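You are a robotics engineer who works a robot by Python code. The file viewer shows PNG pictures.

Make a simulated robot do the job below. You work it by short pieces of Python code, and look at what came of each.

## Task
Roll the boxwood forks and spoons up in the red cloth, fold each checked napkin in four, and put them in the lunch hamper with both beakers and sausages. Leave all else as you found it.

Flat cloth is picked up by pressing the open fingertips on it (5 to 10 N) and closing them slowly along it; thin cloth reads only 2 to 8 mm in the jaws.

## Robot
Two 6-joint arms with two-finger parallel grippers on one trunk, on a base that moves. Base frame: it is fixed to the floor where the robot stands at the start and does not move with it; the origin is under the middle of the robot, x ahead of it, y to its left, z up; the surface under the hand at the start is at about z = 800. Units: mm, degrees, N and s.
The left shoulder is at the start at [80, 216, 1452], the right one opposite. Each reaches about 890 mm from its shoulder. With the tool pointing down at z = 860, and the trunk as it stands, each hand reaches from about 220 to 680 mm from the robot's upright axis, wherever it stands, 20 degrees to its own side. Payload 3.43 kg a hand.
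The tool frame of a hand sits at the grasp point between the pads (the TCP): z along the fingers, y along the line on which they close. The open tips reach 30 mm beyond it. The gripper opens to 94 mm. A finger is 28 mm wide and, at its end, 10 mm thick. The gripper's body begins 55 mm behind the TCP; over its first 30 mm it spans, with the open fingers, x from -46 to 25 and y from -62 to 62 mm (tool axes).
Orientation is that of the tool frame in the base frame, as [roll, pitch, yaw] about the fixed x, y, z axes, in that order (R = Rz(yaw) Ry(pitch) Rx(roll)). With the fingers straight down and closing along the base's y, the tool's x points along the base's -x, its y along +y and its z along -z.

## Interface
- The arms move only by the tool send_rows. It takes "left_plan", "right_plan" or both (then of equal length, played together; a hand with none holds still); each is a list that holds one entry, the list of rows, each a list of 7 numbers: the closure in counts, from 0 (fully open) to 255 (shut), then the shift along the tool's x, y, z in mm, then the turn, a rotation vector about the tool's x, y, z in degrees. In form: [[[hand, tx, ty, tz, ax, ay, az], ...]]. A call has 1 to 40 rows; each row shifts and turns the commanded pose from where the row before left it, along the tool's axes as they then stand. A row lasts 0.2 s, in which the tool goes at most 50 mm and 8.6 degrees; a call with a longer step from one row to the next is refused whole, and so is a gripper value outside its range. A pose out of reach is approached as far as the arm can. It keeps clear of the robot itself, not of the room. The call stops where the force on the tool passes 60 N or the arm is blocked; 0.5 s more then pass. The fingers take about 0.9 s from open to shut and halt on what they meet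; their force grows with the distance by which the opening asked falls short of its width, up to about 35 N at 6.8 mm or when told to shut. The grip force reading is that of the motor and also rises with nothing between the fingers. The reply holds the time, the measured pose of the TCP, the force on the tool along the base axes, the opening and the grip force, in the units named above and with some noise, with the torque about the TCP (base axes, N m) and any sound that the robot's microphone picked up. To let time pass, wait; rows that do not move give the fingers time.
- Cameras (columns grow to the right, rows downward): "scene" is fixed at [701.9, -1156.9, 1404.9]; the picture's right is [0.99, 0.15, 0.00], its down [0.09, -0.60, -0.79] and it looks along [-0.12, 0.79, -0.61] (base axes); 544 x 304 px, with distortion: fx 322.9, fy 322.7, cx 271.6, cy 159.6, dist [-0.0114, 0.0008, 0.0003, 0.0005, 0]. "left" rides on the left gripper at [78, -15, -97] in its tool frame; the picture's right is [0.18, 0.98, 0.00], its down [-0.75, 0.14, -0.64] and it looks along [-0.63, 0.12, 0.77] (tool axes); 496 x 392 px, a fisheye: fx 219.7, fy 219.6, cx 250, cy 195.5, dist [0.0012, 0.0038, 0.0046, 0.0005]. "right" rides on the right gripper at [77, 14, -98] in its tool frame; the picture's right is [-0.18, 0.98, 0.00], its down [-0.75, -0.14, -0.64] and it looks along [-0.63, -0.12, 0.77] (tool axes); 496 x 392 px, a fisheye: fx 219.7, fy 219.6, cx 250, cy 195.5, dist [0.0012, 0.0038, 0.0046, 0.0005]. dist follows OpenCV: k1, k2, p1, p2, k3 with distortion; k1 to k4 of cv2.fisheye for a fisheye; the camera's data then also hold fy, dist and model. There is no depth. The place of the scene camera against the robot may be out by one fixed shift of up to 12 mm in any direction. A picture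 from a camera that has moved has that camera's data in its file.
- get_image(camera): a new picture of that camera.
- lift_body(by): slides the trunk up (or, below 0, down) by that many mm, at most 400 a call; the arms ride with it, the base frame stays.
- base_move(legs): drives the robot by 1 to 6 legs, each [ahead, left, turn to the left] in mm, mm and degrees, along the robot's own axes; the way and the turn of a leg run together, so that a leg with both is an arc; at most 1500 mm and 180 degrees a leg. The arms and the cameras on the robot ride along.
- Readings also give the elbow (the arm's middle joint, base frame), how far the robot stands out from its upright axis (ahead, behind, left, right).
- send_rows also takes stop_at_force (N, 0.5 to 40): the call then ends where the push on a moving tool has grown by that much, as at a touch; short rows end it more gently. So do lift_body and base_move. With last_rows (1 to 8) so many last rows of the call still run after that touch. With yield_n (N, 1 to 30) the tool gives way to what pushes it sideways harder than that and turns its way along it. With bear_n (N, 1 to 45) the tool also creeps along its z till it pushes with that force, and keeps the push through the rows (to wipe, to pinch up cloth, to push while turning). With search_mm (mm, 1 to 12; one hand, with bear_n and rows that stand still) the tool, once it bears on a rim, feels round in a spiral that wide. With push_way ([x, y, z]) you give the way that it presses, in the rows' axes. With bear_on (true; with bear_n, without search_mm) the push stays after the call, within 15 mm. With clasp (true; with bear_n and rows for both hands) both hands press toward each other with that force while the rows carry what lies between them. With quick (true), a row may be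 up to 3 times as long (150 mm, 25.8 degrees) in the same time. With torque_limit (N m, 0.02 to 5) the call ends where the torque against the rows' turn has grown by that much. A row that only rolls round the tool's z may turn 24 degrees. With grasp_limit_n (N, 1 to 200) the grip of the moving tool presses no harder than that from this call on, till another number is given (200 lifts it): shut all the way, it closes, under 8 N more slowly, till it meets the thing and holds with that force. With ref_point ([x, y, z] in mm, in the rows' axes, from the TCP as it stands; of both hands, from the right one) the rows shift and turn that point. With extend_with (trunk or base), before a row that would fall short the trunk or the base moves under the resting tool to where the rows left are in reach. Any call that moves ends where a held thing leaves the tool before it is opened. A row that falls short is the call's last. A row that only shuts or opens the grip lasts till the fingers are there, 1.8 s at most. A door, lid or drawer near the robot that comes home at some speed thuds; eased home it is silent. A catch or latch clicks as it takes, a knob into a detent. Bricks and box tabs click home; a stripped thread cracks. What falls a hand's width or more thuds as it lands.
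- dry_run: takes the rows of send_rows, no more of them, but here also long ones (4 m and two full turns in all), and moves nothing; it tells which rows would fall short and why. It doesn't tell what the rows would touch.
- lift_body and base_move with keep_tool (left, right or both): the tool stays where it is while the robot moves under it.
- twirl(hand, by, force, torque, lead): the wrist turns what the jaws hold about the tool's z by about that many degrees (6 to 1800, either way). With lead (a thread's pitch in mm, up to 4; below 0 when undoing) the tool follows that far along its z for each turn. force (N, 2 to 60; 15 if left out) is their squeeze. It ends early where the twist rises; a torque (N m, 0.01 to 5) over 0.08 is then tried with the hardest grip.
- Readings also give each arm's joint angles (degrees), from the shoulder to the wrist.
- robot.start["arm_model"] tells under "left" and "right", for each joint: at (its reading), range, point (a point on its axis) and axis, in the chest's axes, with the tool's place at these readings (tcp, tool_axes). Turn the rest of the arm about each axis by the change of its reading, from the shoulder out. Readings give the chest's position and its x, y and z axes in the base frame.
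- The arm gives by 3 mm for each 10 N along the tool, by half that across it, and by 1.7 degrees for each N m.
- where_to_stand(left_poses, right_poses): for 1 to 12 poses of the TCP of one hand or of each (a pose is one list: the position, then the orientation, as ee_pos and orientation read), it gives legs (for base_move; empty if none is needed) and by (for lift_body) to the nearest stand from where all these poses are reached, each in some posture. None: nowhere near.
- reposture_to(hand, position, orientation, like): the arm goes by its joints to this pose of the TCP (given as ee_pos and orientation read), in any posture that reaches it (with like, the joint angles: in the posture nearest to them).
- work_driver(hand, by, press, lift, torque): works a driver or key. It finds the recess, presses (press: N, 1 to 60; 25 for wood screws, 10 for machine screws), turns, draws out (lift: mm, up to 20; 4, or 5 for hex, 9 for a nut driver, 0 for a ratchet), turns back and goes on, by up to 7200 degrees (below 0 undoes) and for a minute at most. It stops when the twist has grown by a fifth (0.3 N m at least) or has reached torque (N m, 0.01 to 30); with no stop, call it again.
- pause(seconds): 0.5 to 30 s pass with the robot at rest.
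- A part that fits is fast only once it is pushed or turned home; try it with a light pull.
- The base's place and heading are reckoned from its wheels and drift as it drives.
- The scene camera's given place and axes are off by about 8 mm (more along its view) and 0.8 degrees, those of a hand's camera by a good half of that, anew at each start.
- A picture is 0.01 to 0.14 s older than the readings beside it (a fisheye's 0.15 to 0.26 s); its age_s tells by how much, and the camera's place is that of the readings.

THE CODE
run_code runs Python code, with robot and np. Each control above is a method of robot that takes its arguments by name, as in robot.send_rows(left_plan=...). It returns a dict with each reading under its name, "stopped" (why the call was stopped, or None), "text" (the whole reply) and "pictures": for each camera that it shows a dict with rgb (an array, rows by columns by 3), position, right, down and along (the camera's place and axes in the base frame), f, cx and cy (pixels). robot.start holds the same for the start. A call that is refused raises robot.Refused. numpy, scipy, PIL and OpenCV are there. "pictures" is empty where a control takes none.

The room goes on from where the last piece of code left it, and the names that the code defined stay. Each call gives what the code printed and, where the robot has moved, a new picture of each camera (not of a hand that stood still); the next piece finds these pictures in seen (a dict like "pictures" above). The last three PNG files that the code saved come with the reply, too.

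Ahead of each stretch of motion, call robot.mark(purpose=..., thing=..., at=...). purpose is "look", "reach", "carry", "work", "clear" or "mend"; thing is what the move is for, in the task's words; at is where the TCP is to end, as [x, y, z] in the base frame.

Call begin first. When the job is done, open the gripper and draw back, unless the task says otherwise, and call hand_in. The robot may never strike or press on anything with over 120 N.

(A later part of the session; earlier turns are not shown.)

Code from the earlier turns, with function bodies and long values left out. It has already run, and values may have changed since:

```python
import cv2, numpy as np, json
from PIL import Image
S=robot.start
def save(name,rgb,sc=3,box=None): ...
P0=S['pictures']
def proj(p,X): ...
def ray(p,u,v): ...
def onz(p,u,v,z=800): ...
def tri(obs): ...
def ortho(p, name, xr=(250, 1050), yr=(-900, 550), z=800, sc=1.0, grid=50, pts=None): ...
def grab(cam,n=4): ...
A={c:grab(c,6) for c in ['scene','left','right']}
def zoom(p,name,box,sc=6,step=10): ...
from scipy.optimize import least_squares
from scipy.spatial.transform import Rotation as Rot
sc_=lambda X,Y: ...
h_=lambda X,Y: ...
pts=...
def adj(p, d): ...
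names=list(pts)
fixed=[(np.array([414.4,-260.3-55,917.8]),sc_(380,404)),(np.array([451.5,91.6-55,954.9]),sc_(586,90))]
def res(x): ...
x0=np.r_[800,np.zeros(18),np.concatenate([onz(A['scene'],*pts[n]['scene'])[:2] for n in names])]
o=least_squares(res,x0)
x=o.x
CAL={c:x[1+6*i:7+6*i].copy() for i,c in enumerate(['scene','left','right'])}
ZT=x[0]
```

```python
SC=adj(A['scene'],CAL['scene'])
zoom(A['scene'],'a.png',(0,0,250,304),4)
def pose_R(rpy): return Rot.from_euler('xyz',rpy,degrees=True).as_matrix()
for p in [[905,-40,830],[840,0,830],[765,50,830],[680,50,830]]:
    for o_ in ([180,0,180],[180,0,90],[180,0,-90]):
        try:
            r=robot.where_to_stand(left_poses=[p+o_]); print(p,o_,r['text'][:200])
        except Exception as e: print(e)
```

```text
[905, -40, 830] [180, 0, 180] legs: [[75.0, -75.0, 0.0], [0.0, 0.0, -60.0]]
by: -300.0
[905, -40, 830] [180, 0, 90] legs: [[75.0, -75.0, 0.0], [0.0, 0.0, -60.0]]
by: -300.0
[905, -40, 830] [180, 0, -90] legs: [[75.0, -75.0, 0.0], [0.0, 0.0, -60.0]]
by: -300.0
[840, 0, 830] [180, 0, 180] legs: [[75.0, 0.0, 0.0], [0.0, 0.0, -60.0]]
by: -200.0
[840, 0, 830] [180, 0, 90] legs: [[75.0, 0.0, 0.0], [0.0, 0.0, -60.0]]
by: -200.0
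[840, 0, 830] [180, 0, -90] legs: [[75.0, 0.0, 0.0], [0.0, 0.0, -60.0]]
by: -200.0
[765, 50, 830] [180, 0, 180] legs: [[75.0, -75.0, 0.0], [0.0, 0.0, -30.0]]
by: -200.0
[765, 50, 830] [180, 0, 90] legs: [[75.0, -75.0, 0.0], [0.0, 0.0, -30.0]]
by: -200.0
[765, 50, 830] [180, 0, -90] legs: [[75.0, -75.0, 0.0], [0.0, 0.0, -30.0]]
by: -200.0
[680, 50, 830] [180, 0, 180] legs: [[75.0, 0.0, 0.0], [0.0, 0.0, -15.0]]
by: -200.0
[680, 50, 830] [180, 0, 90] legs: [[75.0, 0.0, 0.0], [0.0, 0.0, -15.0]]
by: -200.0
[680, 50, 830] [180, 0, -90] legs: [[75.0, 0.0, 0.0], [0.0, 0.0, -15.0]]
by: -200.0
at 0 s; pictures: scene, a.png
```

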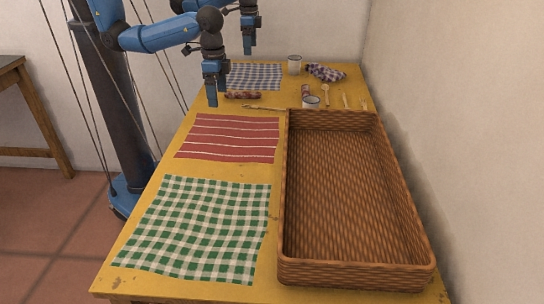

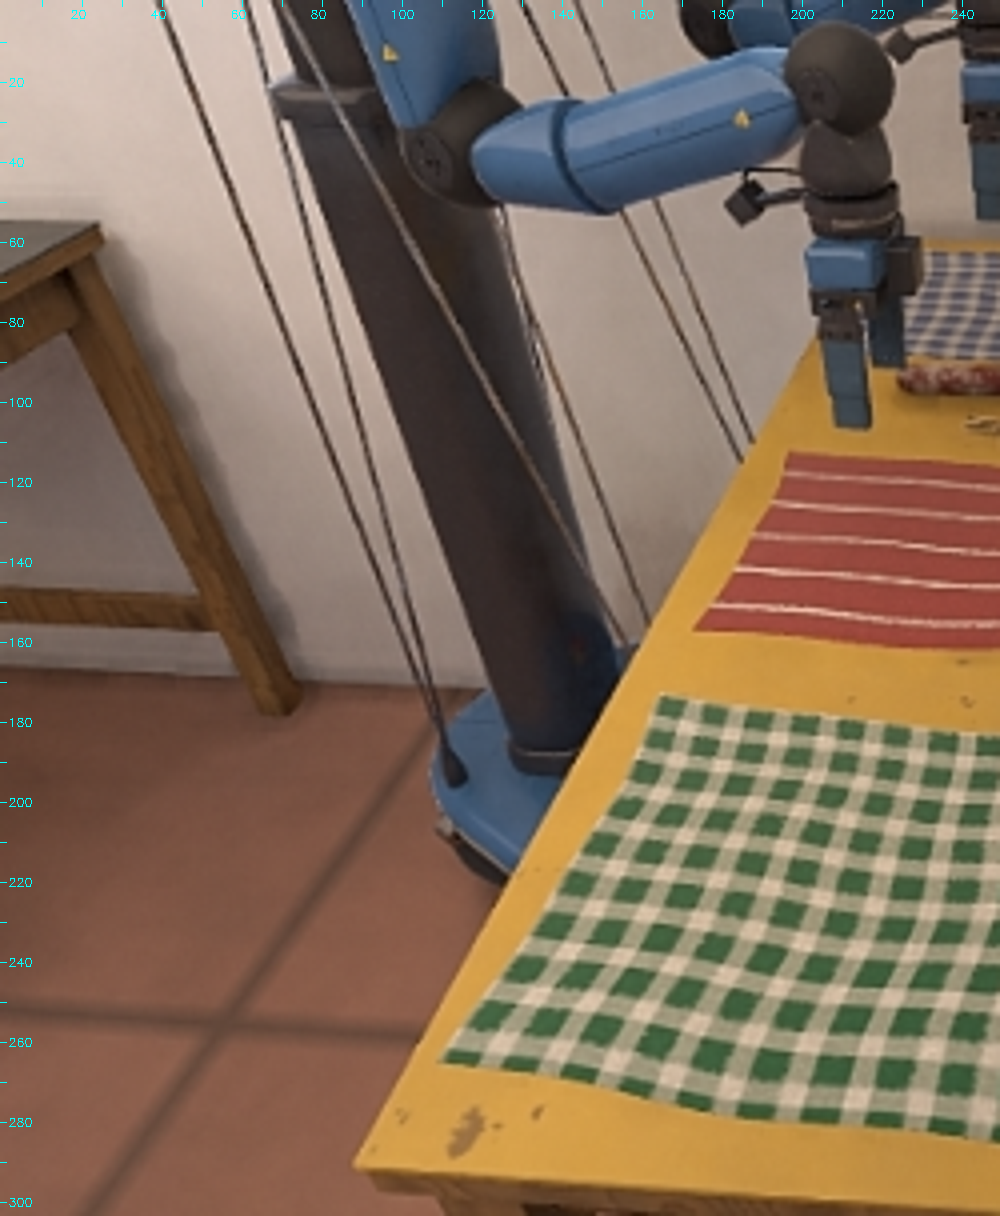

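```python
def ony(p,u,v,y=0):
    d=ray(p,u,v); o=np.asarray(p['position']); return o+d*(y-o[1])/d[1]
for n,(u,v) in dict(rear=(113,193),colL=(127,186),colL2=(76,32),colR=(146,145),colR2=(125,58),colR3=(153,162),rodA=(41,6),rodB=(63,6)).items():
    print(n,ony(SC,u,v).round(0))
for y in (-250,-200,-150,-100):
    print(y,[ony(SC,u,v,y).round(0) for u,v in [(70,0),(112,82),(156,160),(125,52),(161,156)]])
for y in (250,200,150,100):
    print(y,[ony(SC,u,v,y).round(0) for u,v in [(131,0),(185,115),(144,0),(188,110)]])
for p in [[905,-40,830],[840,0,830],[765,50,830],[680,50,830]]:
    for side in ['left','right']:
      for o_ in ([180,0,180],[180,30,180],[180,-30,180]):
        r=robot.where_to_stand(**{side+'_poses':[p+o_]}); print(side,p,o_,r['text'][:200].replace('\n',' '))
print(pose_R([180,30,180]))
```

```text
rear [-333.    0.  158.]
colL [-232.    0.  223.]
colL2 [-211.    0. 1023.]
colR [-53.   0. 508.]
colR2 [-36.   0. 930.]
colR3 [-41.   0. 407.]
rodA [-317.    0. 1114.]
rodB [-226.    0. 1116.]
-250 [array([   5., -250., 1191.]), array([  56., -250.,  945.]), array([ 136., -250.,  630.]), array([ 131., -250., 1047.]), array([ 161., -250.,  652.])]
-200 [array([ -34., -200., 1180.]), array([  19., -200.,  920.]), array([ 105., -200.,  588.]), array([  99., -200., 1029.]), array([ 131., -200.,  611.])]
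-150 [array([ -73., -150., 1169.]), array([ -17., -150.,  896.]), array([  73., -150.,  547.]), array([  67., -150., 1010.]), array([ 101., -150.,  571.])]
-100 [array([-112., -100., 1158.]), array([ -53., -100.,  872.]), array([  41., -100.,  505.]), array([  35., -100.,  991.]), array([  70., -100.,  530.])]
250 [array([ -95.,  250., 1090.]), array([ 54., 250., 538.]), array([ -35.,  250., 1091.]), array([ 76., 250., 569.])]
200 [array([ -66.,  200., 1100.]), array([ 78., 200., 568.]), array([  -9.,  200., 1102.]), array([ 98., 200., 598.])]
150 [array([ -38.,  150., 1111.]), array([101., 150., 598.]), array([  18.,  150., 1112.]), array([121., 150., 628.])]
100 [array([  -9.,  100., 1121.]), array([124., 100., 628.]), array([  44.,  100., 1123.]), array([144., 100., 657.])]
left [905, -40, 830] [180, 0, 180] legs: [[75.0, -75.0, 0.0], [0.0, 0.0, -60.0]] by: -300.0
left [905, -40, 830] [180, 30, 180] legs: [[75.0, -150.0, 0.0], [0.0, 0.0, -30.0]] by: -400.0
left [905, -40, 830] [180, -30, 180] legs: None by: None
right [905, -40, 830] [180, 0, 180] legs: [[75.0, 0.0, 0.0], [0.0, 0.0, 60.0]] by: -300.0
right [905, -40, 830] [180, 30, 180] legs: [[75.0, 0.0, 0.0], [0.0, 0.0, 30.0]] by: -400.0
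right [905, -40, 830] [180, -30, 180] legs: None by: None
left [840, 0, 830] [180, 0, 180] legs: [[75.0, 0.0, 0.0], [0.0, 0.0, -60.0]] by: -200.0
left [840, 0, 830] [180, 30, 180] legs: [[75.0, -75.0, 0.0], [0.0, 0.0, -15.0]] by: -400.0
left [840, 0, 830] [180, -30, 180] legs: None by: None
right [840, 0, 830] [180, 0, 180] legs: [[75.0, 0.0, 0.0], [0.0, 0.0, 60.0]] by: -200.0
right [840, 0, 830] [180, 30, 180] legs: [[75.0, 0.0, 0.0], [0.0, 0.0, 30.0]] by: -300.0
right [840, 0, 830] [180, -30, 180] legs: None by: None
left [765, 50, 830] [180, 0, 180] legs: [[75.0, -75.0, 0.0], [0.0, 0.0, -30.0]] by: -200.0
left [765, 50, 830] [180, 30, 180] legs: [[75.0, -75.0, 0.0]] by: -300.0
left [765, 50, 830] [180, -30, 180] legs: None by: None
right [765, 50, 830] [180, 0, 180] legs: [[75.0, -75.0, 0.0], [0.0, 0.0, 60.0]] by: -200.0
right [765, 50, 830] [180, 30, 180] legs: [[75.0, 0.0, 0.0], [0.0, 0.0, 15.0]] by: -300.0
right [765, 50, 830] [180, -30, 180] legs: None by: None
left [680, 50, 830] [180, 0, 180] legs: [[75.0, 0.0, 0.0], [0.0, 0.0, -15.0]] by: -200.0
left [680, 50, 830] [180, 30, 180] legs: [] by: -300.0
left [680, 50, 830] [180, -30, 180] legs: None by: None
right [680, 50, 830] [180, 0, 180] legs: [[75.0, -75.0, 0.0], [0.0, 0.0, 30.0]] by: -200.0
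right [680, 50, 830] [180, 30, 180] legs: [[0.0, 0.0, 15.0]] by: -300.0
right [680, 50, 830] [180, -30, 180] legs: None by: None
[[-8.66025404e-01  6.12323400e-17  5.00000000e-01]
 [ 1.06057524e-16  1.00000000e+00  6.12323400e-17]
 [-5.00000000e-01  1.06057524e-16 -8.66025404e-01]]
at 0 s; pictures: scene
```

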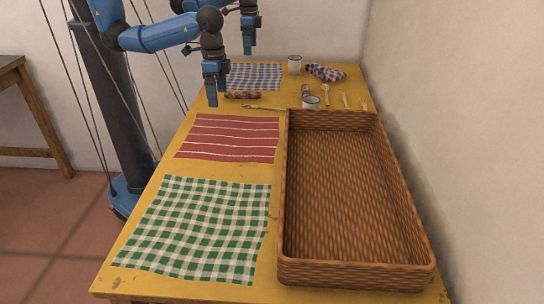

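```python
def plane(p,a,b):
    n=np.cross(ray(p,*a),ray(p,*b)); n/=np.linalg.norm(n); return n,n@np.asarray(p['position'])
for Rr,Ll in [(((70,0),(156,160)),((131,0),(185,115))),(((125,52),(161,156)),((144,0),(188,110)))]:
    n1,d1=plane(SC,*Rr); n2,d2=plane(SC,*Ll); n2=n2*[1,-1,1]
    for z in (158,700,800,1100):
        print(z,np.linalg.solve(np.array([n1[:2],n2[:2]]),[d1-n1[2]*z,d2-n2[2]*z]).round(0))
AM=S['arm_model']
JI=[0,1,3,4,5,6]
def fk(side,q):
    m=AM[side]; Rm=np.eye(3); t=np.zeros(3); P=[]
    for i in range(7):
        a=np.array(m['axis'][i]); p=np.array(m['point'][i]); P.append(Rm@p+t)
        if i==2: continue
        Ri=Rot.from_rotvec(a/np.linalg.norm(a)*np.radians(q[i]-m['at'][i])).as_matrix()
        t=t+Rm@(p-Ri@p); Rm=Rm@Ri
    return Rm@np.array(m['tcp'])+t, Rm@np.array(m['tool_axes']).T, P
def Rz(a): return Rot.from_euler('z',a,degrees=True).as_matrix()
def ik(side,pos,R,base=(0,0,0),cz=1451.5,q0=None):
    B=Rz(base[2]); pc=B.T@(np.asarray(pos,float)-[base[0],base[1],cz]); Rc=B.T@R
    m=AM[side]; rg=np.array(m['range'])[JI]
    q=np.array(m['at'] if q0 is None else q0,float)
    def f(x):
        q[JI]=x; p,Rm,_=fk(side,q)
        return np.r_[p-pc,200*Rot.from_matrix(Rm@Rc.T).as_rotvec()]
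    o=least_squares(f,np.clip(q[JI],rg[:,0]+1.01,rg[:,1]-1.01),bounds=(rg[:,0]+1,rg[:,1]-1))
    q[JI]=o.x; P=fk(side,q)[2]
    return q.round(1),round(float(np.linalg.norm(o.fun)),1),(B@P[3]+[base[0],base[1],cz]).round(0)
RD=pose_R([180,0,180])
def TR(yaw=0,out=0,side=0):
    # tool down, turned by yaw; out: fingers lean away from the camera side (+x at yaw 0); side: fingers lean to +y at yaw 0
    return Rz(yaw)@Rot.from_euler('x',side,degrees=True).as_matrix()@Rot.from_euler('y',-out,degrees=True).as_matrix()@RD
print(TR(0,30)[:,2],TR(0,0,30)[:,2])
for base in [(75,0,0),(100,0,0),(120,0,4),(75,-75,-20),(90,-75,-30),(90,-100,-40)]:
    for cz in (1451,1250,1150):
        print(base,cz,[ik('left',p,TR(yw),base,cz)[1] for p,yw in [([905,-40,826],-86),([840,0,826],-86),([765,50,826],-86),([450,-290,826],0),([450,-290,950],0)]],
          [ik('right',p,TR(yw),base,cz)[1] for p,yw in [([560,-90,826],0),([450,-290,826],0)]])
```

```text
158 [ 196. -189.]
700 [  58. -175.]
800 [  32. -172.]
1100 [ -44. -165.]
158 [ 180. -222.]
700 [  99. -162.]
800 [  84. -151.]
1100 [  39. -118.]
[ 5.00000000e-01  1.22464680e-16 -8.66025404e-01] [ 1.49975978e-32  5.00000000e-01 -8.66025404e-01]
(75, 0, 0) 1451 [171.4, 117.8, 59.0, 28.7, 0.0] [0.0, 0.0]
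(75, 0, 0) 1250 [102.0, 48.7, 0.0, 0.0, 22.7] [17.2, 26.8]
(75, 0, 0) 1150 [84.2, 31.3, 0.0, 9.9, 67.4] [71.5, 79.5]
(100, 0, 0) 1451 [154.1, 101.2, 43.3, 21.0, 0.0] [0.0, 0.0]
(100, 0, 0) 1250 [84.8, 32.0, 0.0, 0.0, 30.8] [21.1, 26.0]
(100, 0, 0) 1150 [67.2, 14.6, 0.0, 17.9, 79.4] [75.0, 78.3]
(120, 0, 4) 1451 [152.0, 99.2, 41.2, 22.4, 0.0] [0.0, 0.0]
(120, 0, 4) 1250 [82.8, 30.0, 0.0, 0.0, 29.3] [25.0, 23.6]
(120, 0, 4) 1150 [65.2, 12.6, 0.0, 16.4, 77.9] [78.4, 79.5]
(75, -75, -20) 1451 [101.9, 53.8, 2.4, 0.0, 0.0] [0.0, 0.0]
(75, -75, -20) 1250 [32.7, 0.0, 0.0, 11.2, 78.6] [0.0, 24.2]
(75, -75, -20) 1150 [15.3, 0.0, 34.5, 66.1, 128.4] [41.2, 77.7]
(90, -75, -30) 1451 [69.3, 23.6, 0.0, 0.0, 0.0] [6.9, 0.0]
(90, -75, -30) 1250 [0.0, 0.0, 0.0, 20.3, 86.8] [0.0, 21.3]
(90, -75, -30) 1150 [0.0, 15.2, 53.0, 74.3, 137.7] [30.8, 75.2]
(90, -100, -40) 1451 [49.4, 6.6, 0.0, 0.0, 0.0] [33.1, 0.0]
(90, -100, -40) 1250 [0.0, 0.0, 4.1, 26.3, 92.0] [0.0, 14.3]
(90, -100, -40) 1150 [0.0, 31.1, 59.8, 79.4, 145.1] [5.2, 68.9]
at 0 s; pictures: none, as the robot has not moved
```

```python
from scipy.spatial.transform import Slerp
ST=dict(S); GRIP={'left':0,'right':0}
def upd(r,show=True):
    for k,v in r.items():
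        if k not in('pictures','text'): ST[k]=v
    if show:
        print('t',r.get('time_s'),'stopped',r.get('stopped'))
        for s in ('left','right'):
            if s+'_ee_pos' in r: print(' ',s,r[s+'_ee_pos'],r[s+'_orientation'],'F',r[s+'_wrist_force'],'gap',r[s+'_finger_gap'],r[s+'_finger_force'])
        known=('time_s','left_','right_','trunk','robot x','stands','chest','stopped')
        for l in r['text'].split('\n'):
            if l.strip() and not l.startswith(known): print('  >',l)
    return r
def cur(s): return np.array(ST[s+'_ee_pos'],float),pose_R(ST[s+'_orientation'])
def cnt(gap): return int(np.clip(round(255*(1-gap/94.)),0,255))
def ang(R1,R2): return np.degrees(np.linalg.norm(Rot.from_matrix(R1.T@R2).as_rotvec()))
def dense(s,wps,blend=40,start=None):
    p0,R0=start if start else cur(s)
    P=[p0]+[np.array(w[0],float) for w in wps]; Rs=[R0]
    for w in wps: Rs.append(Rs[-1] if w[1] is None else w[1])
    L=[max(np.linalg.norm(P[i+1]-P[i]),ang(Rs[i],Rs[i+1])*5.2,1e-3) for i in range(len(wps))]
    T=np.r_[0,np.cumsum(L)]; P=np.array(P); sl=Slerp(T,Rot.from_matrix(np.array(Rs)))
    def lin(t): return np.array([np.interp(t,T,P[:,k]) for k in range(3)])
    def f(t):
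        t=min(max(t,0),T[-1]); p=lin(t)
        for i in range(1,len(T)-1):
            b=min(blend,L[i-1]/2,L[i]/2)
            if abs(t-T[i])<b:
                u=(t-T[i]+b)/(2*b); p=(1-u)**2*lin(T[i]-b)+2*u*(1-u)*P[i]+u*u*lin(T[i]+b)
        return p,sl(t).as_matrix()
    return f,T[-1]
def ease(n,ramp=2):
    w=np.array([min(1,(i+.7)/(ramp+.7),(n-i-.3)/(ramp+.7)) for i in range(n)]); return np.cumsum(w)/w.sum()
def nrows(L,v):
    n=1
    while L*np.diff(np.r_[0,ease(n)]).max()>v: n+=1
    return n
def torows(s,poses,grips,start=None):
    p,R=start if start else cur(s); rows=[]
    for (q,Q),g in zip(poses,grips):
        rows.append([int(g)]+list(map(float,R.T@(q-p)))+list(map(float,np.degrees(Rot.from_matrix(R.T@Q).as_rotvec())))); p,R=q,Q
    return rows
def base_now(): return ST['robot x, y, heading'],ST['chest position'][2]
def check(s,poses):
    b,cz=base_now(); q=ST[s+'_joint angles']; worst=0; ez=1e9
    for p,R in poses:
        q,e,el=ik(s,p,R,b,cz,q); worst=max(worst,e); ez=min(ez,el[2])
    return worst,q,ez
def plan(left=None,right=None,v=42,gl=None,gr=None,blend=40,tail=0):
    W={'left':left,'right':right}; G={'left':gl,'right':gr}
    F={s:dense(s,w,blend) for s,w in W.items() if w}
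    n=max(nrows(L,v) for f,L in F.values()); e=ease(n); out={}; PS={}
    for s,(f,L) in F.items():
        poses=[f(L*u) for u in e]; poses+=[poses[-1]]*tail
        g=GRIP[s] if G[s] is None else G[s]
        gs=[g(i/(len(poses)-1 or 1)) for i in range(len(poses))] if callable(g) else [g]*len(poses)
        out[s+'_plan']=[torows(s,poses,gs)]; PS[s]=poses
    return out,PS
def send(pl,show=True,**kw):
    n=len(list(pl.values())[0][0])
    for i in range(0,n,40):
        part={k:[v[0][i:i+40]] for k,v in pl.items()}
        r=robot.send_rows(**part,**kw)
        for k,v in part.items(): GRIP[k[:-5]]=v[0][-1][0]
        upd(r,show and (i+40>=n or r['stopped'] is not None))
        if r['stopped']: break
    return r
def go(left=None,right=None,v=42,gl=None,gr=None,blend=40,tail=0,dry=False,force=False,show=True,**kw):
    pl,PS=plan(left,right,v,gl,gr,blend,tail); bad=False
    for s,ps in PS.items():
        w,q,ez=check(s,ps[::2]+ps[-1:])
        if w>3 or dry: print('ik',s,'worst',w,q,'elbow z',ez,'rows',len(ps))
        bad|=w>3
    if dry:
        print(robot.dry_run(**{k:[v[0][:40]] for k,v in pl.items()})['text']); return
    if bad and not force: raise Exception('ik trouble')
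    return send(pl,show,**kw)
def grip(gl=None,gr=None,n=1,**kw):
    pl={}
    if gl is not None: pl['left_plan']=[[[gl,0,0,0,0,0,0]]*n]
    if gr is not None: pl['right_plan']=[[[gr,0,0,0,0,0,0]]*n]
    return send(pl,**kw)
def cam(c,n=3): return adj(grab(c,n),CAL[c])
ortho(adj(A['left'],CAL['left']),'a.png',xr=(340,680),yr=(-200,100),z=804,sc=2.5)
ortho(adj(A['right'],CAL['right']),'b.png',xr=(340,680),yr=(-200,100),z=804,sc=2.5)
ortho(SC,'c.png',xr=(340,980),yr=(-200,200),z=804,sc=1.5)
```

```text
at 0 s; pictures: a.png, b.png, c.png
```

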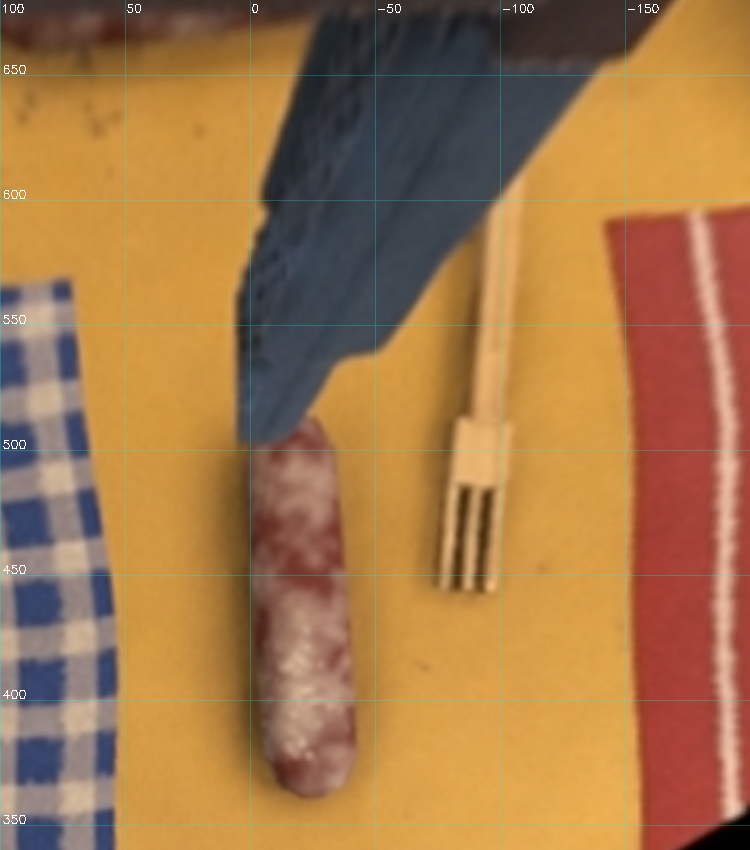

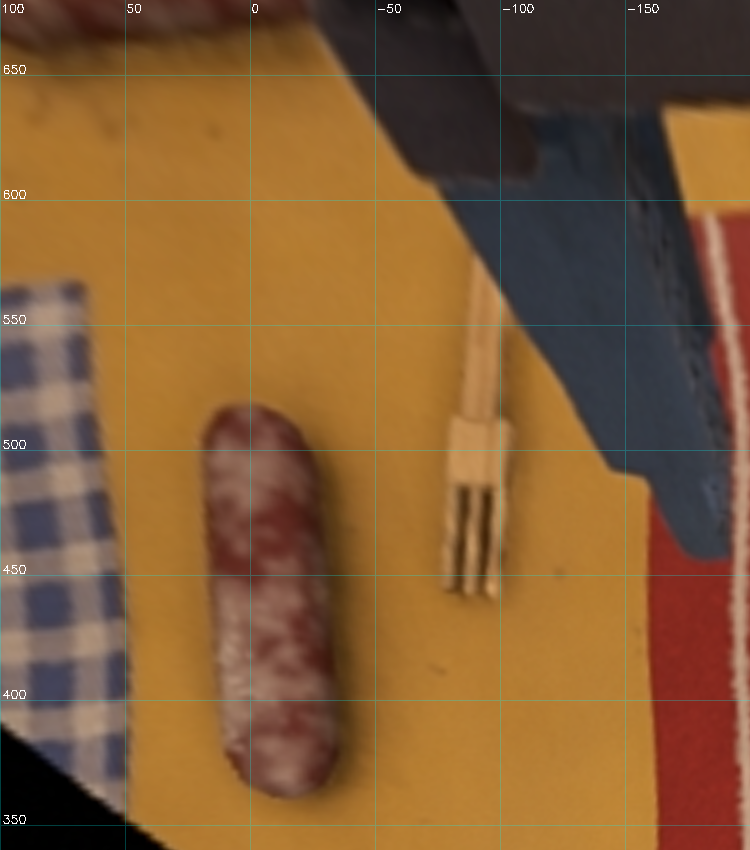

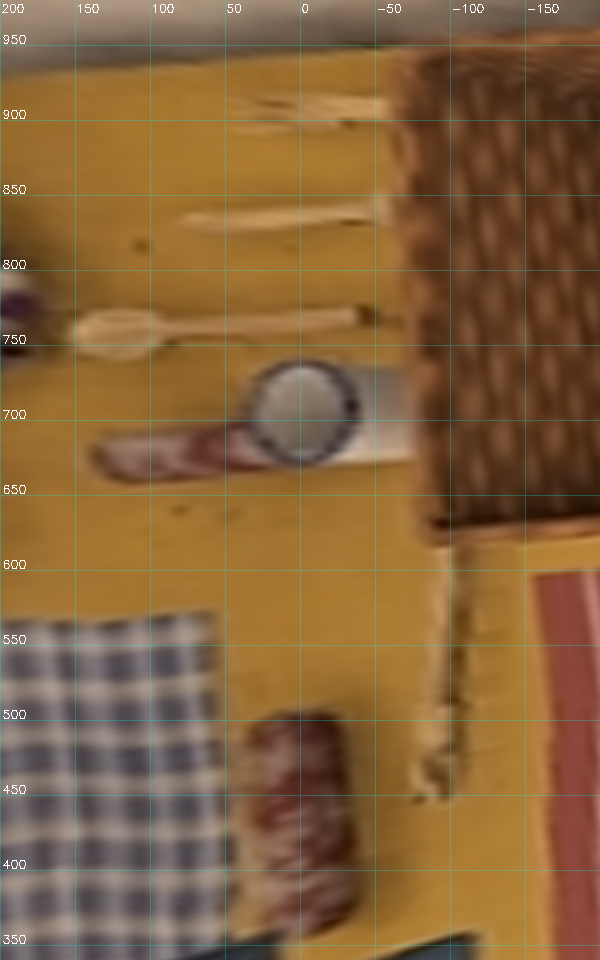

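```python
robot.mark(purpose='reach',thing='boxwood fork',at=[535,-95,831])
r=go(right=[([535,-95,885],TR(-5))],gr=cnt(42),left=[([660,105,1020],TR(0,25))],gl=cnt(42))
L=cam('left');Rr=cam('right')
ortho(Rr,'a.png',xr=(400,700),yr=(-250,50),z=804,sc=2.5)
ortho(L,'b.png',xr=(520,1000),yr=(-250,450),z=804,sc=2)
save('c.png',L['rgb'],3)
```

```text
t 2.1 stopped None
  left [659.9, 105.0, 1020.1] [179.9, 25.1, -180.0] F [-1.4, 0.9, 1.1] gap 41.9 0.0
  right [534.6, -94.9, 885.4] [179.9, -0.1, 175.3] F [-1.4, -3.5, 0.5] gap 41.9 0.1
  > left joints allow a turn about the tool's z of: [180.0, -160.0]
  > right joints allow a turn about the tool's z of: [150.0, -190.0]
at 2 s; pictures: scene, right, left, a.png, b.png, c.png
```

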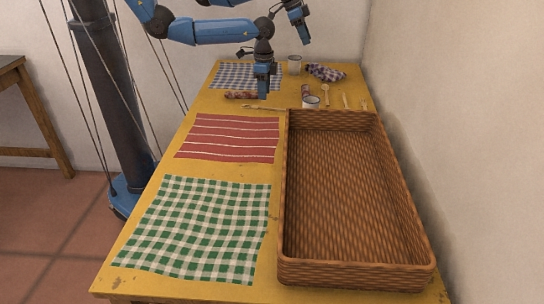

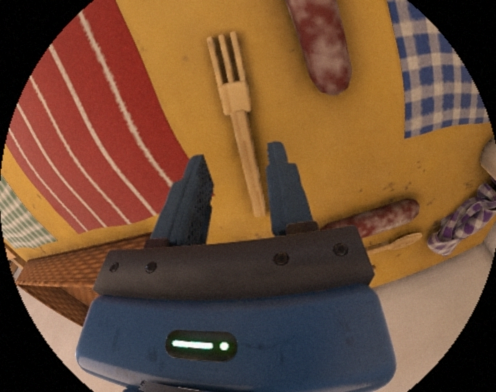

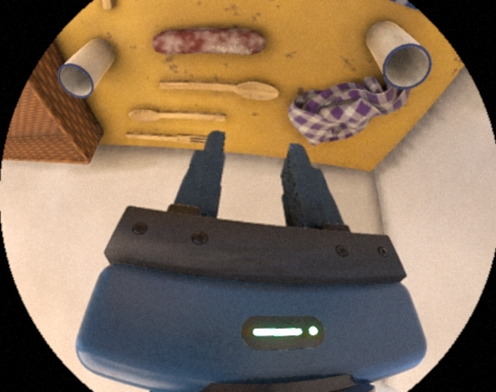

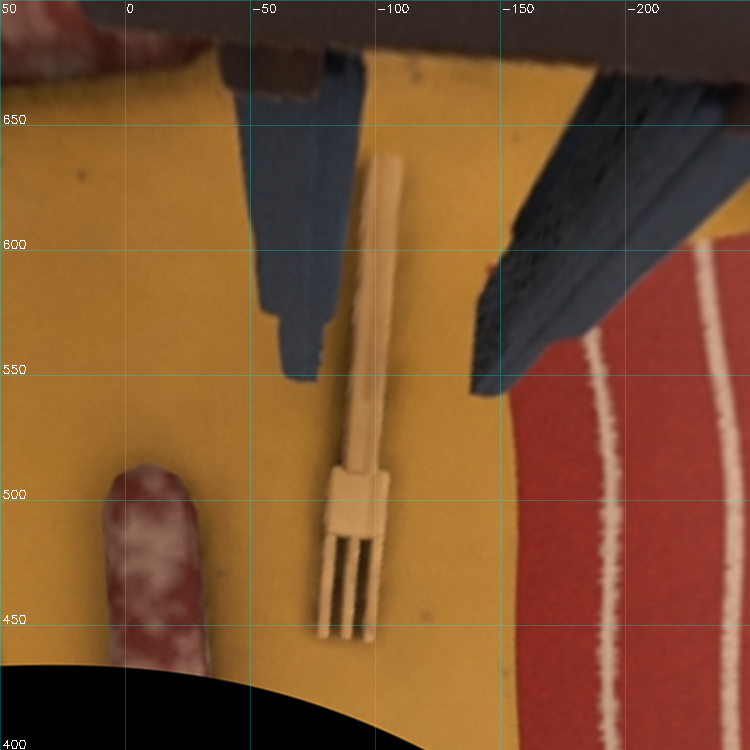

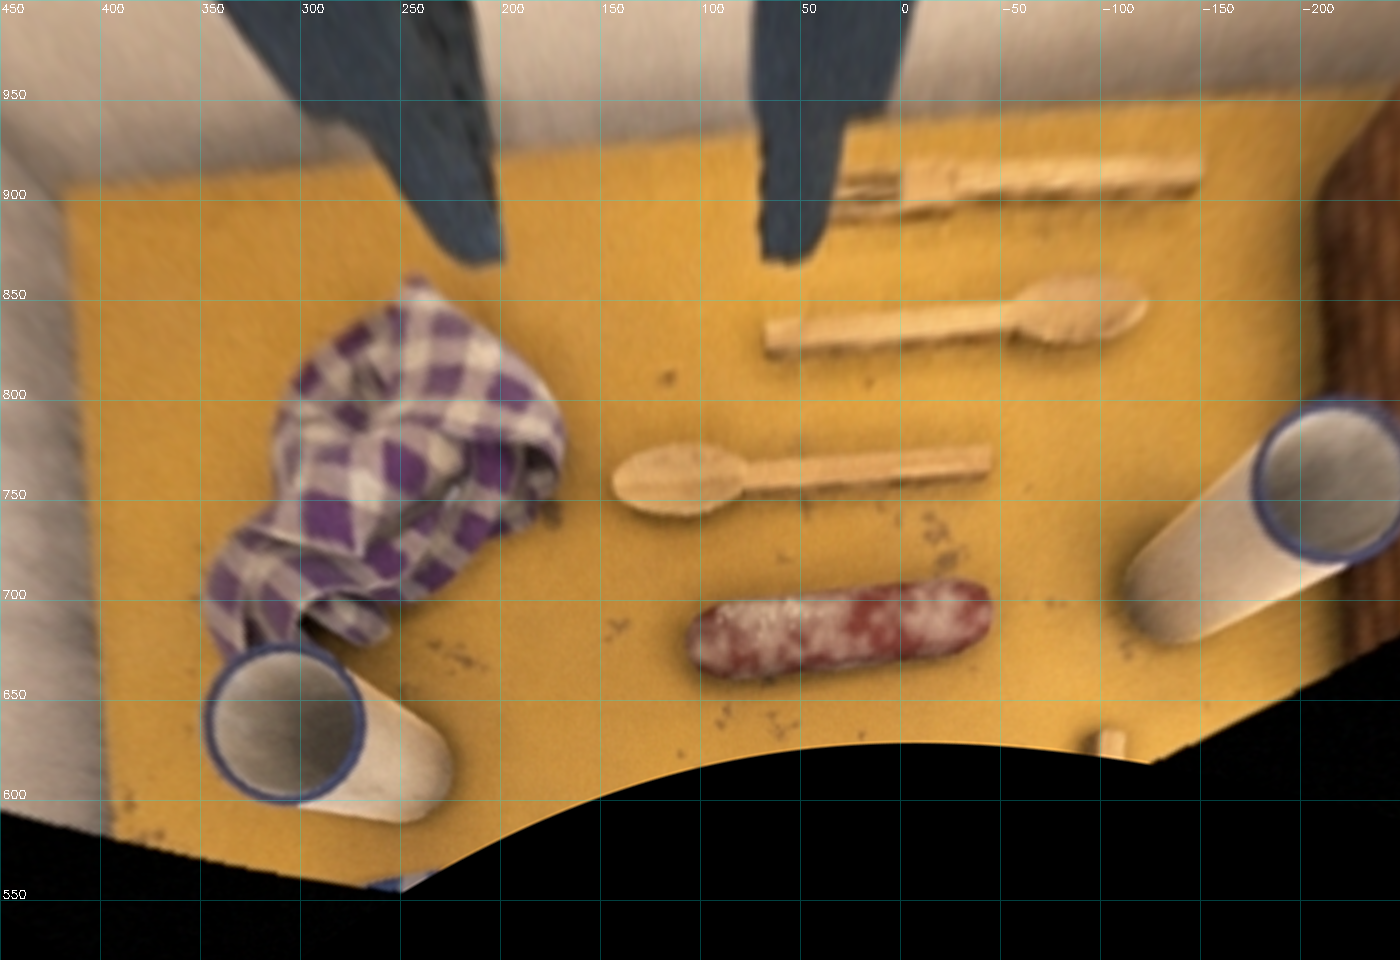

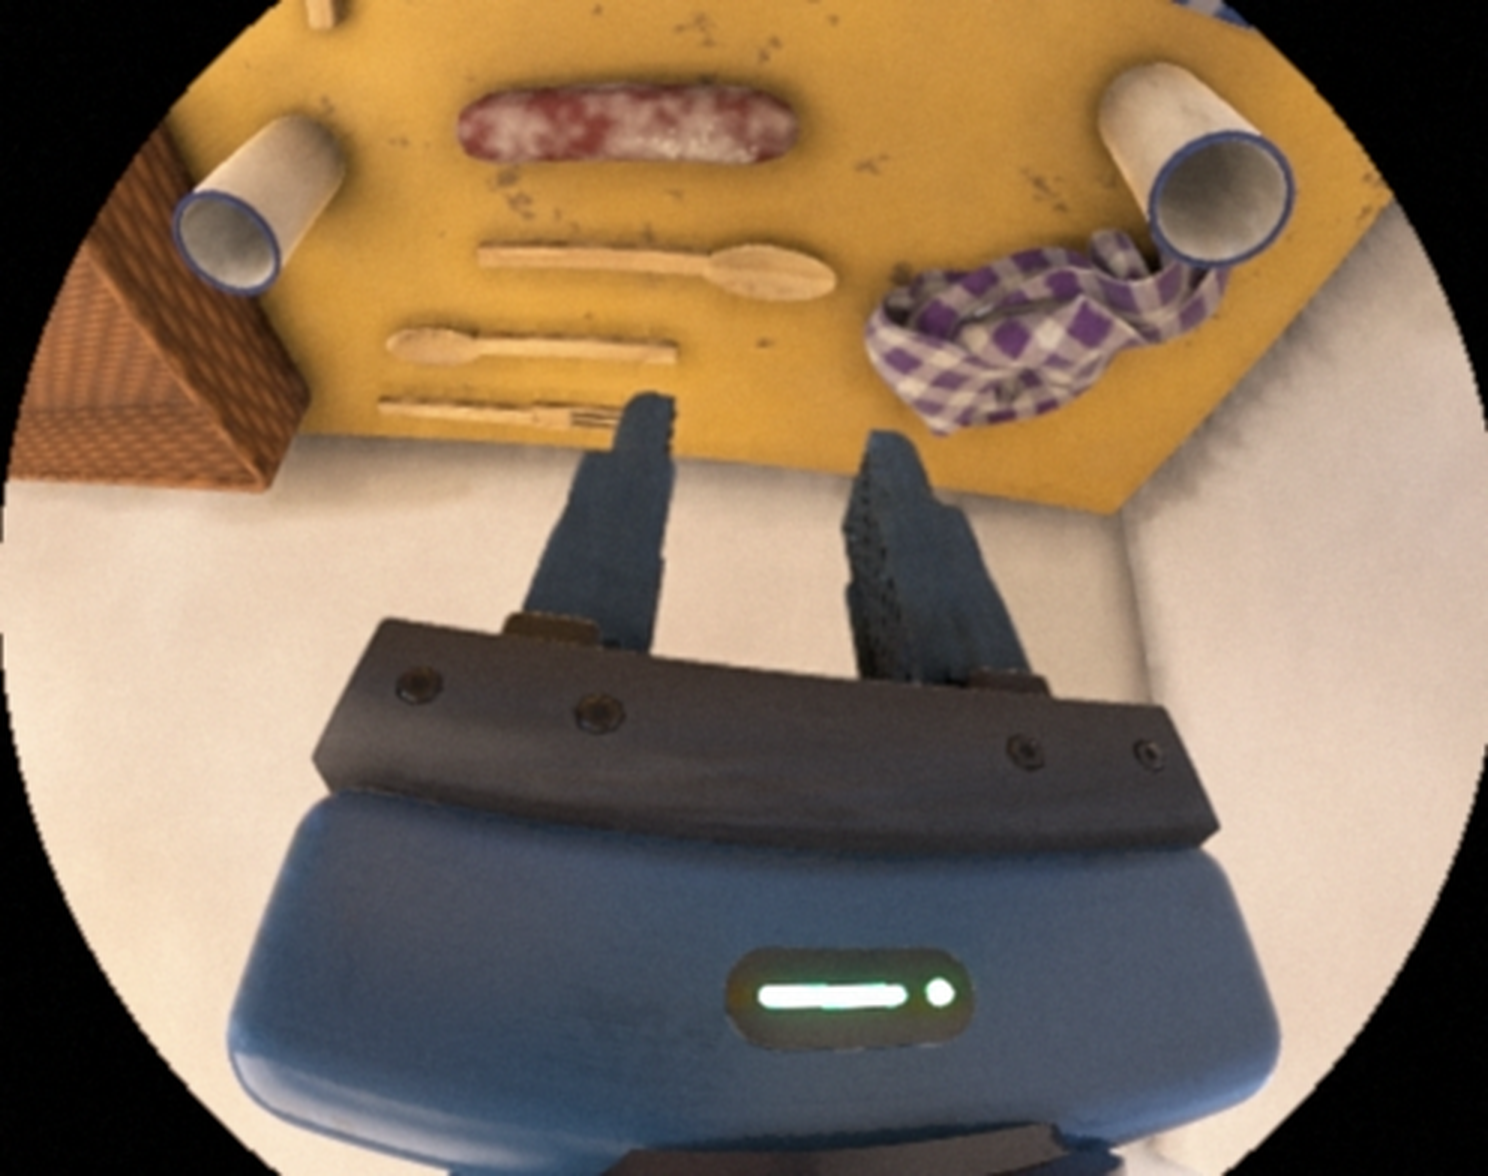

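```python
L1=L;R1=Rr
robot.mark(purpose='reach',thing='boxwood fork',at=[538,-96,830])
go(right=[([538,-96,838],TR(-5))],gr=cnt(34),v=25,show=False)
def touch(sides,d=16,f=5,back=0,step=2):
    pl={}
    for s in sides:
        p,R=cur(s); dz=R.T@np.array([0,0,-1.])
        rows=[[GRIP[s]]+list(dz*step)+[0,0,0] for i in range(int(d/step))]
        if back: rows.append([GRIP[s]]+list(-dz*back)+[0,0,0])
        pl[s+'_plan']=[rows]
    kw=dict(last_rows=1) if back else {}
    return send(pl,stop_at_force=f,**kw)
r=touch(['right'],d=16,f=5)
print(r['text'])
```

```text
t 4.8 stopped stopped in row 6 (right hand): the force on the tool changed by as much as was asked; the commanded pose now lies on the row's line, as far along as the tool got
  left [660.3, 105.1, 1020.1] [180.0, 25.0, -180.0] F [-0.7, 0.9, 0.9] gap 41.9 0.0
  right [538.5, -96.6, 829.9] [180.0, -0.1, 174.7] F [-1.3, -2.9, 1.1] gap 33.9 0.2
  > right joints allow a turn about the tool's z of: [150.0, -190.0]
time_s: 4.8
left_ee_pos: [660.3, 105.1, 1020.1]
left_orientation: [180.0, 25.0, -180.0]
left_wrist_force: [-0.7, 0.9, 0.9]
left_ft_torque: [-0.27, 0.13, 0.01]
left_finger_gap: 41.9
left_finger_force: 0.0
left_joint angles: [-12.6, 26.1, 0.0, 82.1, -5.3, -83.8, 12.1]
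left_elbow: [268.0, 174.0, 1142.0]
right_ee_pos: [538.5, -96.6, 829.9]
right_orientation: [180.0, -0.1, 174.7]
right_wrist_force: [-1.3, -2.9, 1.1]
right_ft_torque: [0.29, -0.12, 0.05]
right_finger_gap: 33.9
right_finger_force: 0.2
right_joint angles: [-14.5, 21.6, 0.0, 58.1, 0.1, -79.8, 19.8]
right_elbow: [243.0, -173.0, 1128.0]
right joints allow a turn about the tool's z of: [150.0, -190.0]
trunk travel left (down, up): [-783.0, 57.0]
robot x, y, heading: [-0.6, 3.0, -0.3]
stands out: [680.0, 330.0, 300.0, 300.0]
chest position: [0.3, 0.0, 1451.5]
chest axes: [[1.0, 0.0, -0.0002], [0.0, 1.0, 0.0], [0.0002, 0.0, 1.0]]
stopped in row 6 (right hand): the force on the tool changed by as much as was asked; the commanded pose now lies on the row's line, as far along as the tool got
at 5 s; pictures: scene, right
```

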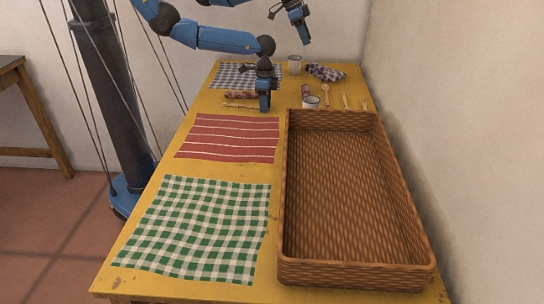

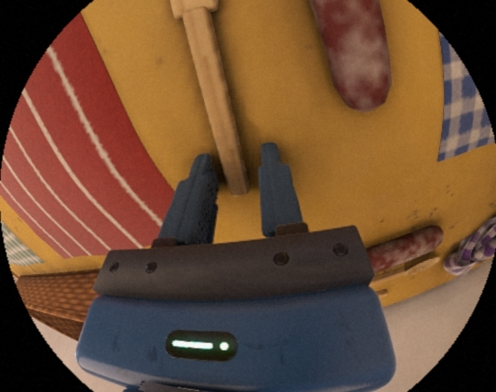

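```python
ZT=800
r=grip(gr=255,grasp_limit_n=20)
print(ST['right_finger_gap'])
assert ST['right_finger_gap']>6
robot.mark(purpose='carry',thing='boxwood fork',at=[392,-294,833])
r=go(right=[([530,-105,890],TR(-3)),([395,-292,885],TR(90)),([392,-294,834],TR(93))],v=38)
Rr=cam('right'); ortho(Rr,'a.png',xr=(260,640),yr=(-460,-120),z=804,sc=2.5)
```

```text
t 6.3 stopped None
  left [660.2, 105.2, 1020.2] [180.0, 25.0, -180.0] F [-0.5, 1.0, 1.0] gap 41.9 0.1
  right [538.8, -96.1, 829.9] [-179.8, 0.1, 174.8] F [-1.5, -2.1, 1.5] gap 13.1 18.4
  > right joints allow a turn about the tool's z of: [150.0, -190.0]
13.1
t 10.3 stopped None
  left [660.4, 105.0, 1020.1] [180.0, 25.0, -180.0] F [-0.6, 0.6, 0.4] gap 41.9 0.1
  right [391.8, -294.2, 833.3] [180.0, 0.3, -87.3] F [-0.6, -2.3, 0.4] gap 13.1 17.7
  > right joints allow a turn about the tool's z of: [280.0, -60.0]
at 10 s; pictures: scene, right, a.png
```

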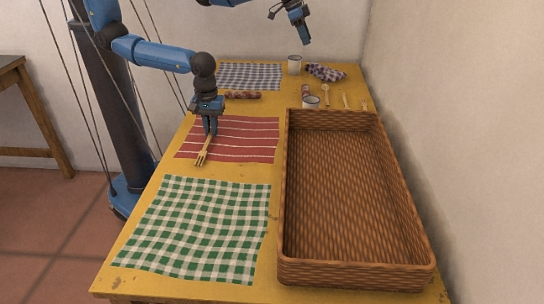

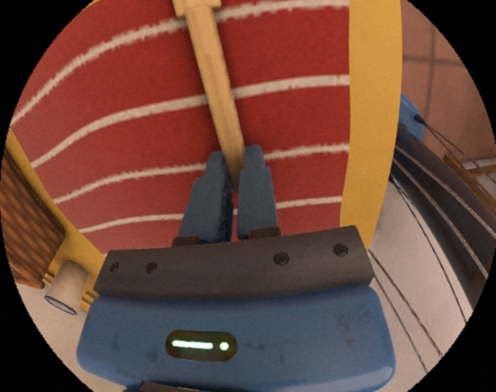

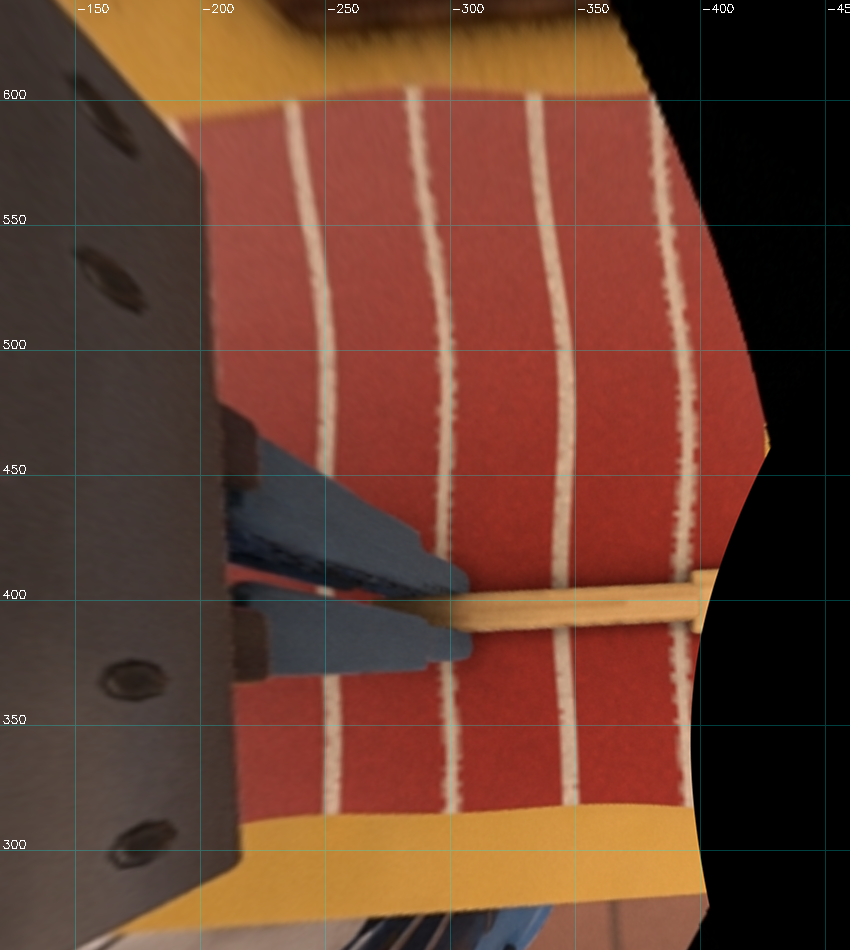

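```python
robot.mark(purpose='mend',thing='boxwood fork',at=[388,-219,833])
r=go(right=[([391,-285,850],None),([388,-225,850],None),([388,-219,833],None)],v=25)
Sc=cam('scene'); ortho(Sc,'a.png',xr=(240,1000),yr=(-500,420),z=803,sc=1.5)
Rr=cam('right'); ortho(Rr,'b.png',xr=(260,640),yr=(-460,-120),z=803,sc=2.5)
```

```text
t 11.9 stopped None
  left [660.5, 105.0, 1020.1] [180.0, 25.0, -180.0] F [-0.6, 0.6, 0.3] gap 41.9 0.0
  right [387.5, -219.3, 833.0] [-179.9, 0.2, -86.9] F [-0.7, -2.1, 0.3] gap 13.1 18.0
  > right joints allow a turn about the tool's z of: [260.0, -70.0]
at 12 s; pictures: scene, right, a.png, b.png
```

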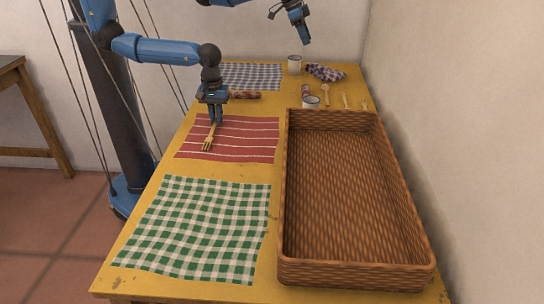

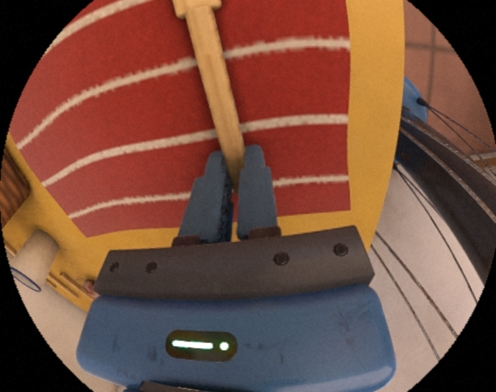

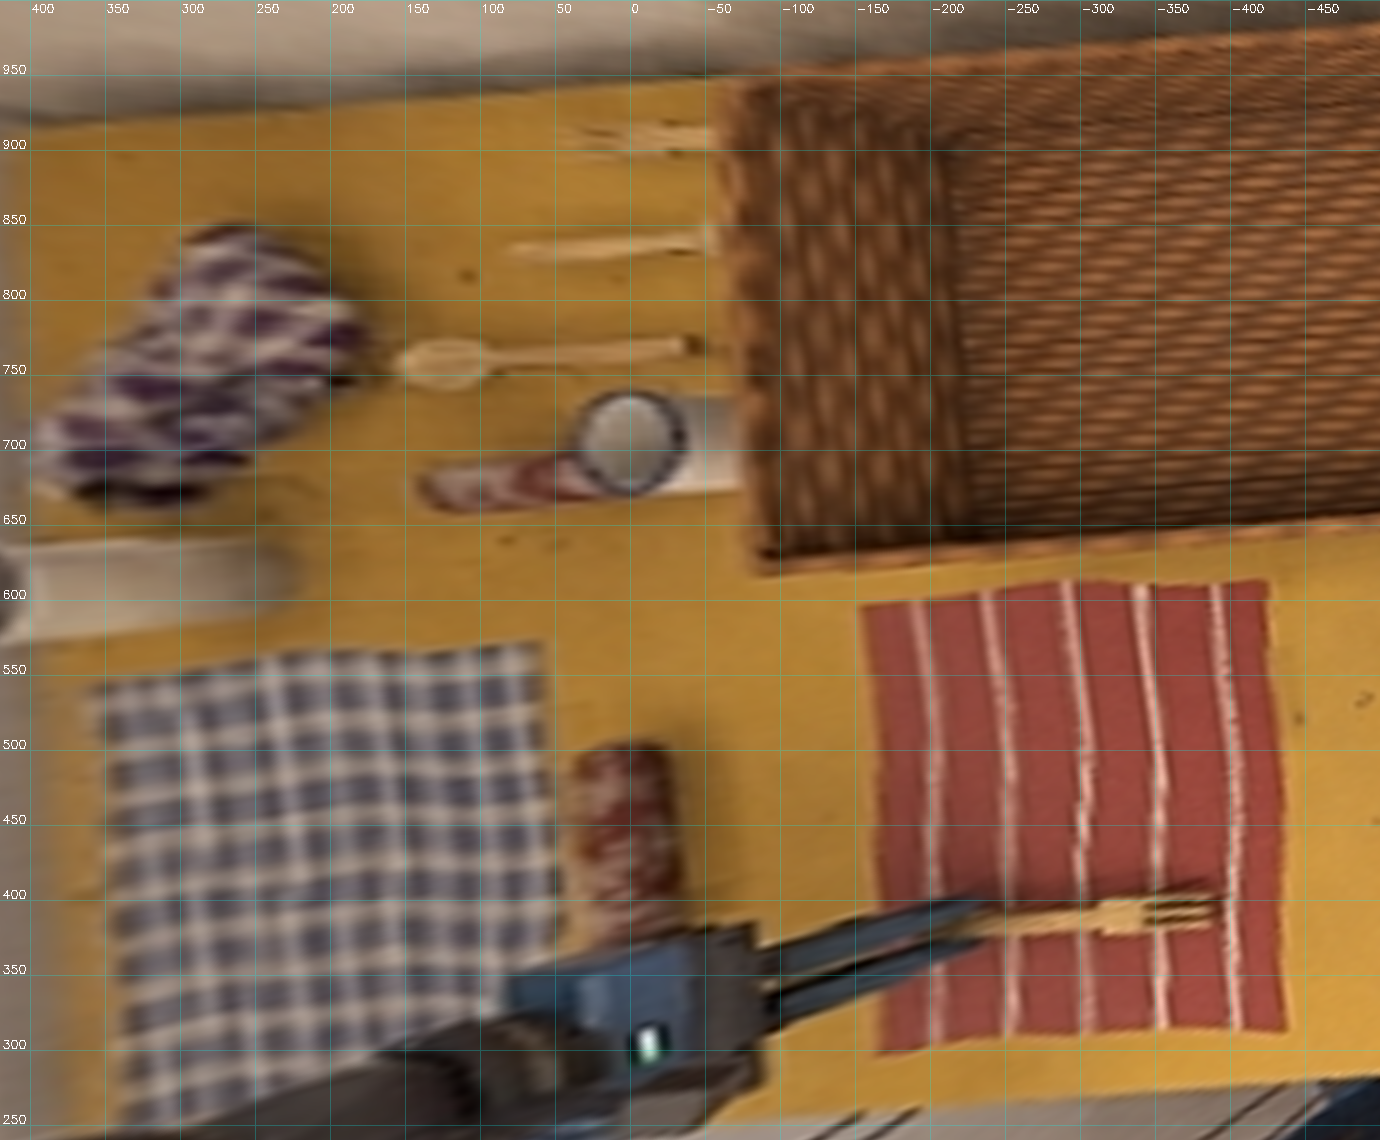

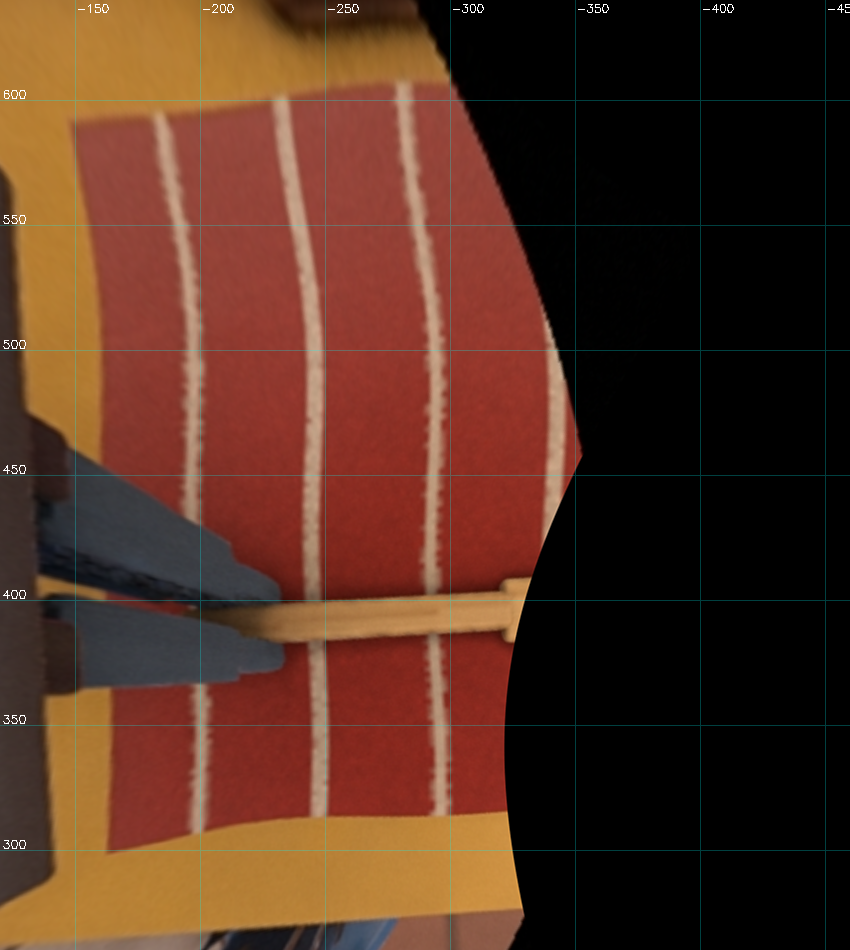

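```python
zoom(L1,'a.png',(330,100,496,280),6)
zoom(A['scene'],'b.png',(330,0,420,120),8)
zoom(L1,'c.png',(0,0,150,190),6)
for base in [(75,-100,-33),(75,-100,-25),(75,-120,-40)]:
    for cz in (1451,1380,1330,1280):
        print(base,cz,[ik('left',p,R_,base,cz)[1] for p,R_ in [([908,-55,830],TR(-86,0,10)),([908,-55,830],TR(-86,0,0)),([838,-25,830],TR(-86)),([765,50,830],TR(-86)),([405,-290,840],TR(-86)),([405,-290,890],TR(-86)),([600,0,900],TR(-86))]])
print(TR(-86,0,10)[:,2])
```

```text
(75, -100, -33) 1451 [53.7, 72.4, 24.5, 0.0, 0.0, 0.0, 0.0]
(75, -100, -33) 1380 [21.8, 42.8, 0.0, 0.0, 0.0, 0.0, 0.0]
(75, -100, -33) 1330 [3.4, 25.6, 0.0, 0.0, 0.0, 16.7, 23.1]
(75, -100, -33) 1280 [0.0, 11.3, 0.0, 0.0, 16.7, 43.9, 49.9]
(75, -100, -25) 1451 [71.0, 89.1, 39.8, 0.0, 0.0, 0.0, 0.0]
(75, -100, -25) 1380 [39.1, 59.5, 9.9, 0.0, 0.0, 0.0, 0.0]
(75, -100, -25) 1330 [20.7, 42.3, 0.0, 0.0, 0.0, 13.6, 21.5]
(75, -100, -25) 1280 [5.5, 28.0, 0.0, 0.0, 13.6, 41.2, 48.6]
(75, -120, -40) 1451 [39.7, 59.0, 12.9, 0.0, 0.0, 0.0, 0.0]
(75, -120, -40) 1380 [7.7, 29.3, 0.0, 0.0, 0.0, 0.0, 0.0]
(75, -120, -40) 1330 [0.0, 12.1, 0.0, 0.0, 0.0, 18.3, 23.6]
(75, -120, -40) 1280 [0.0, 0.0, 0.0, 0.0, 18.3, 44.9, 50.3]
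[ 0.17322518  0.01211308 -0.98480775]
at 12 s; pictures: a.png, b.png, c.png
```

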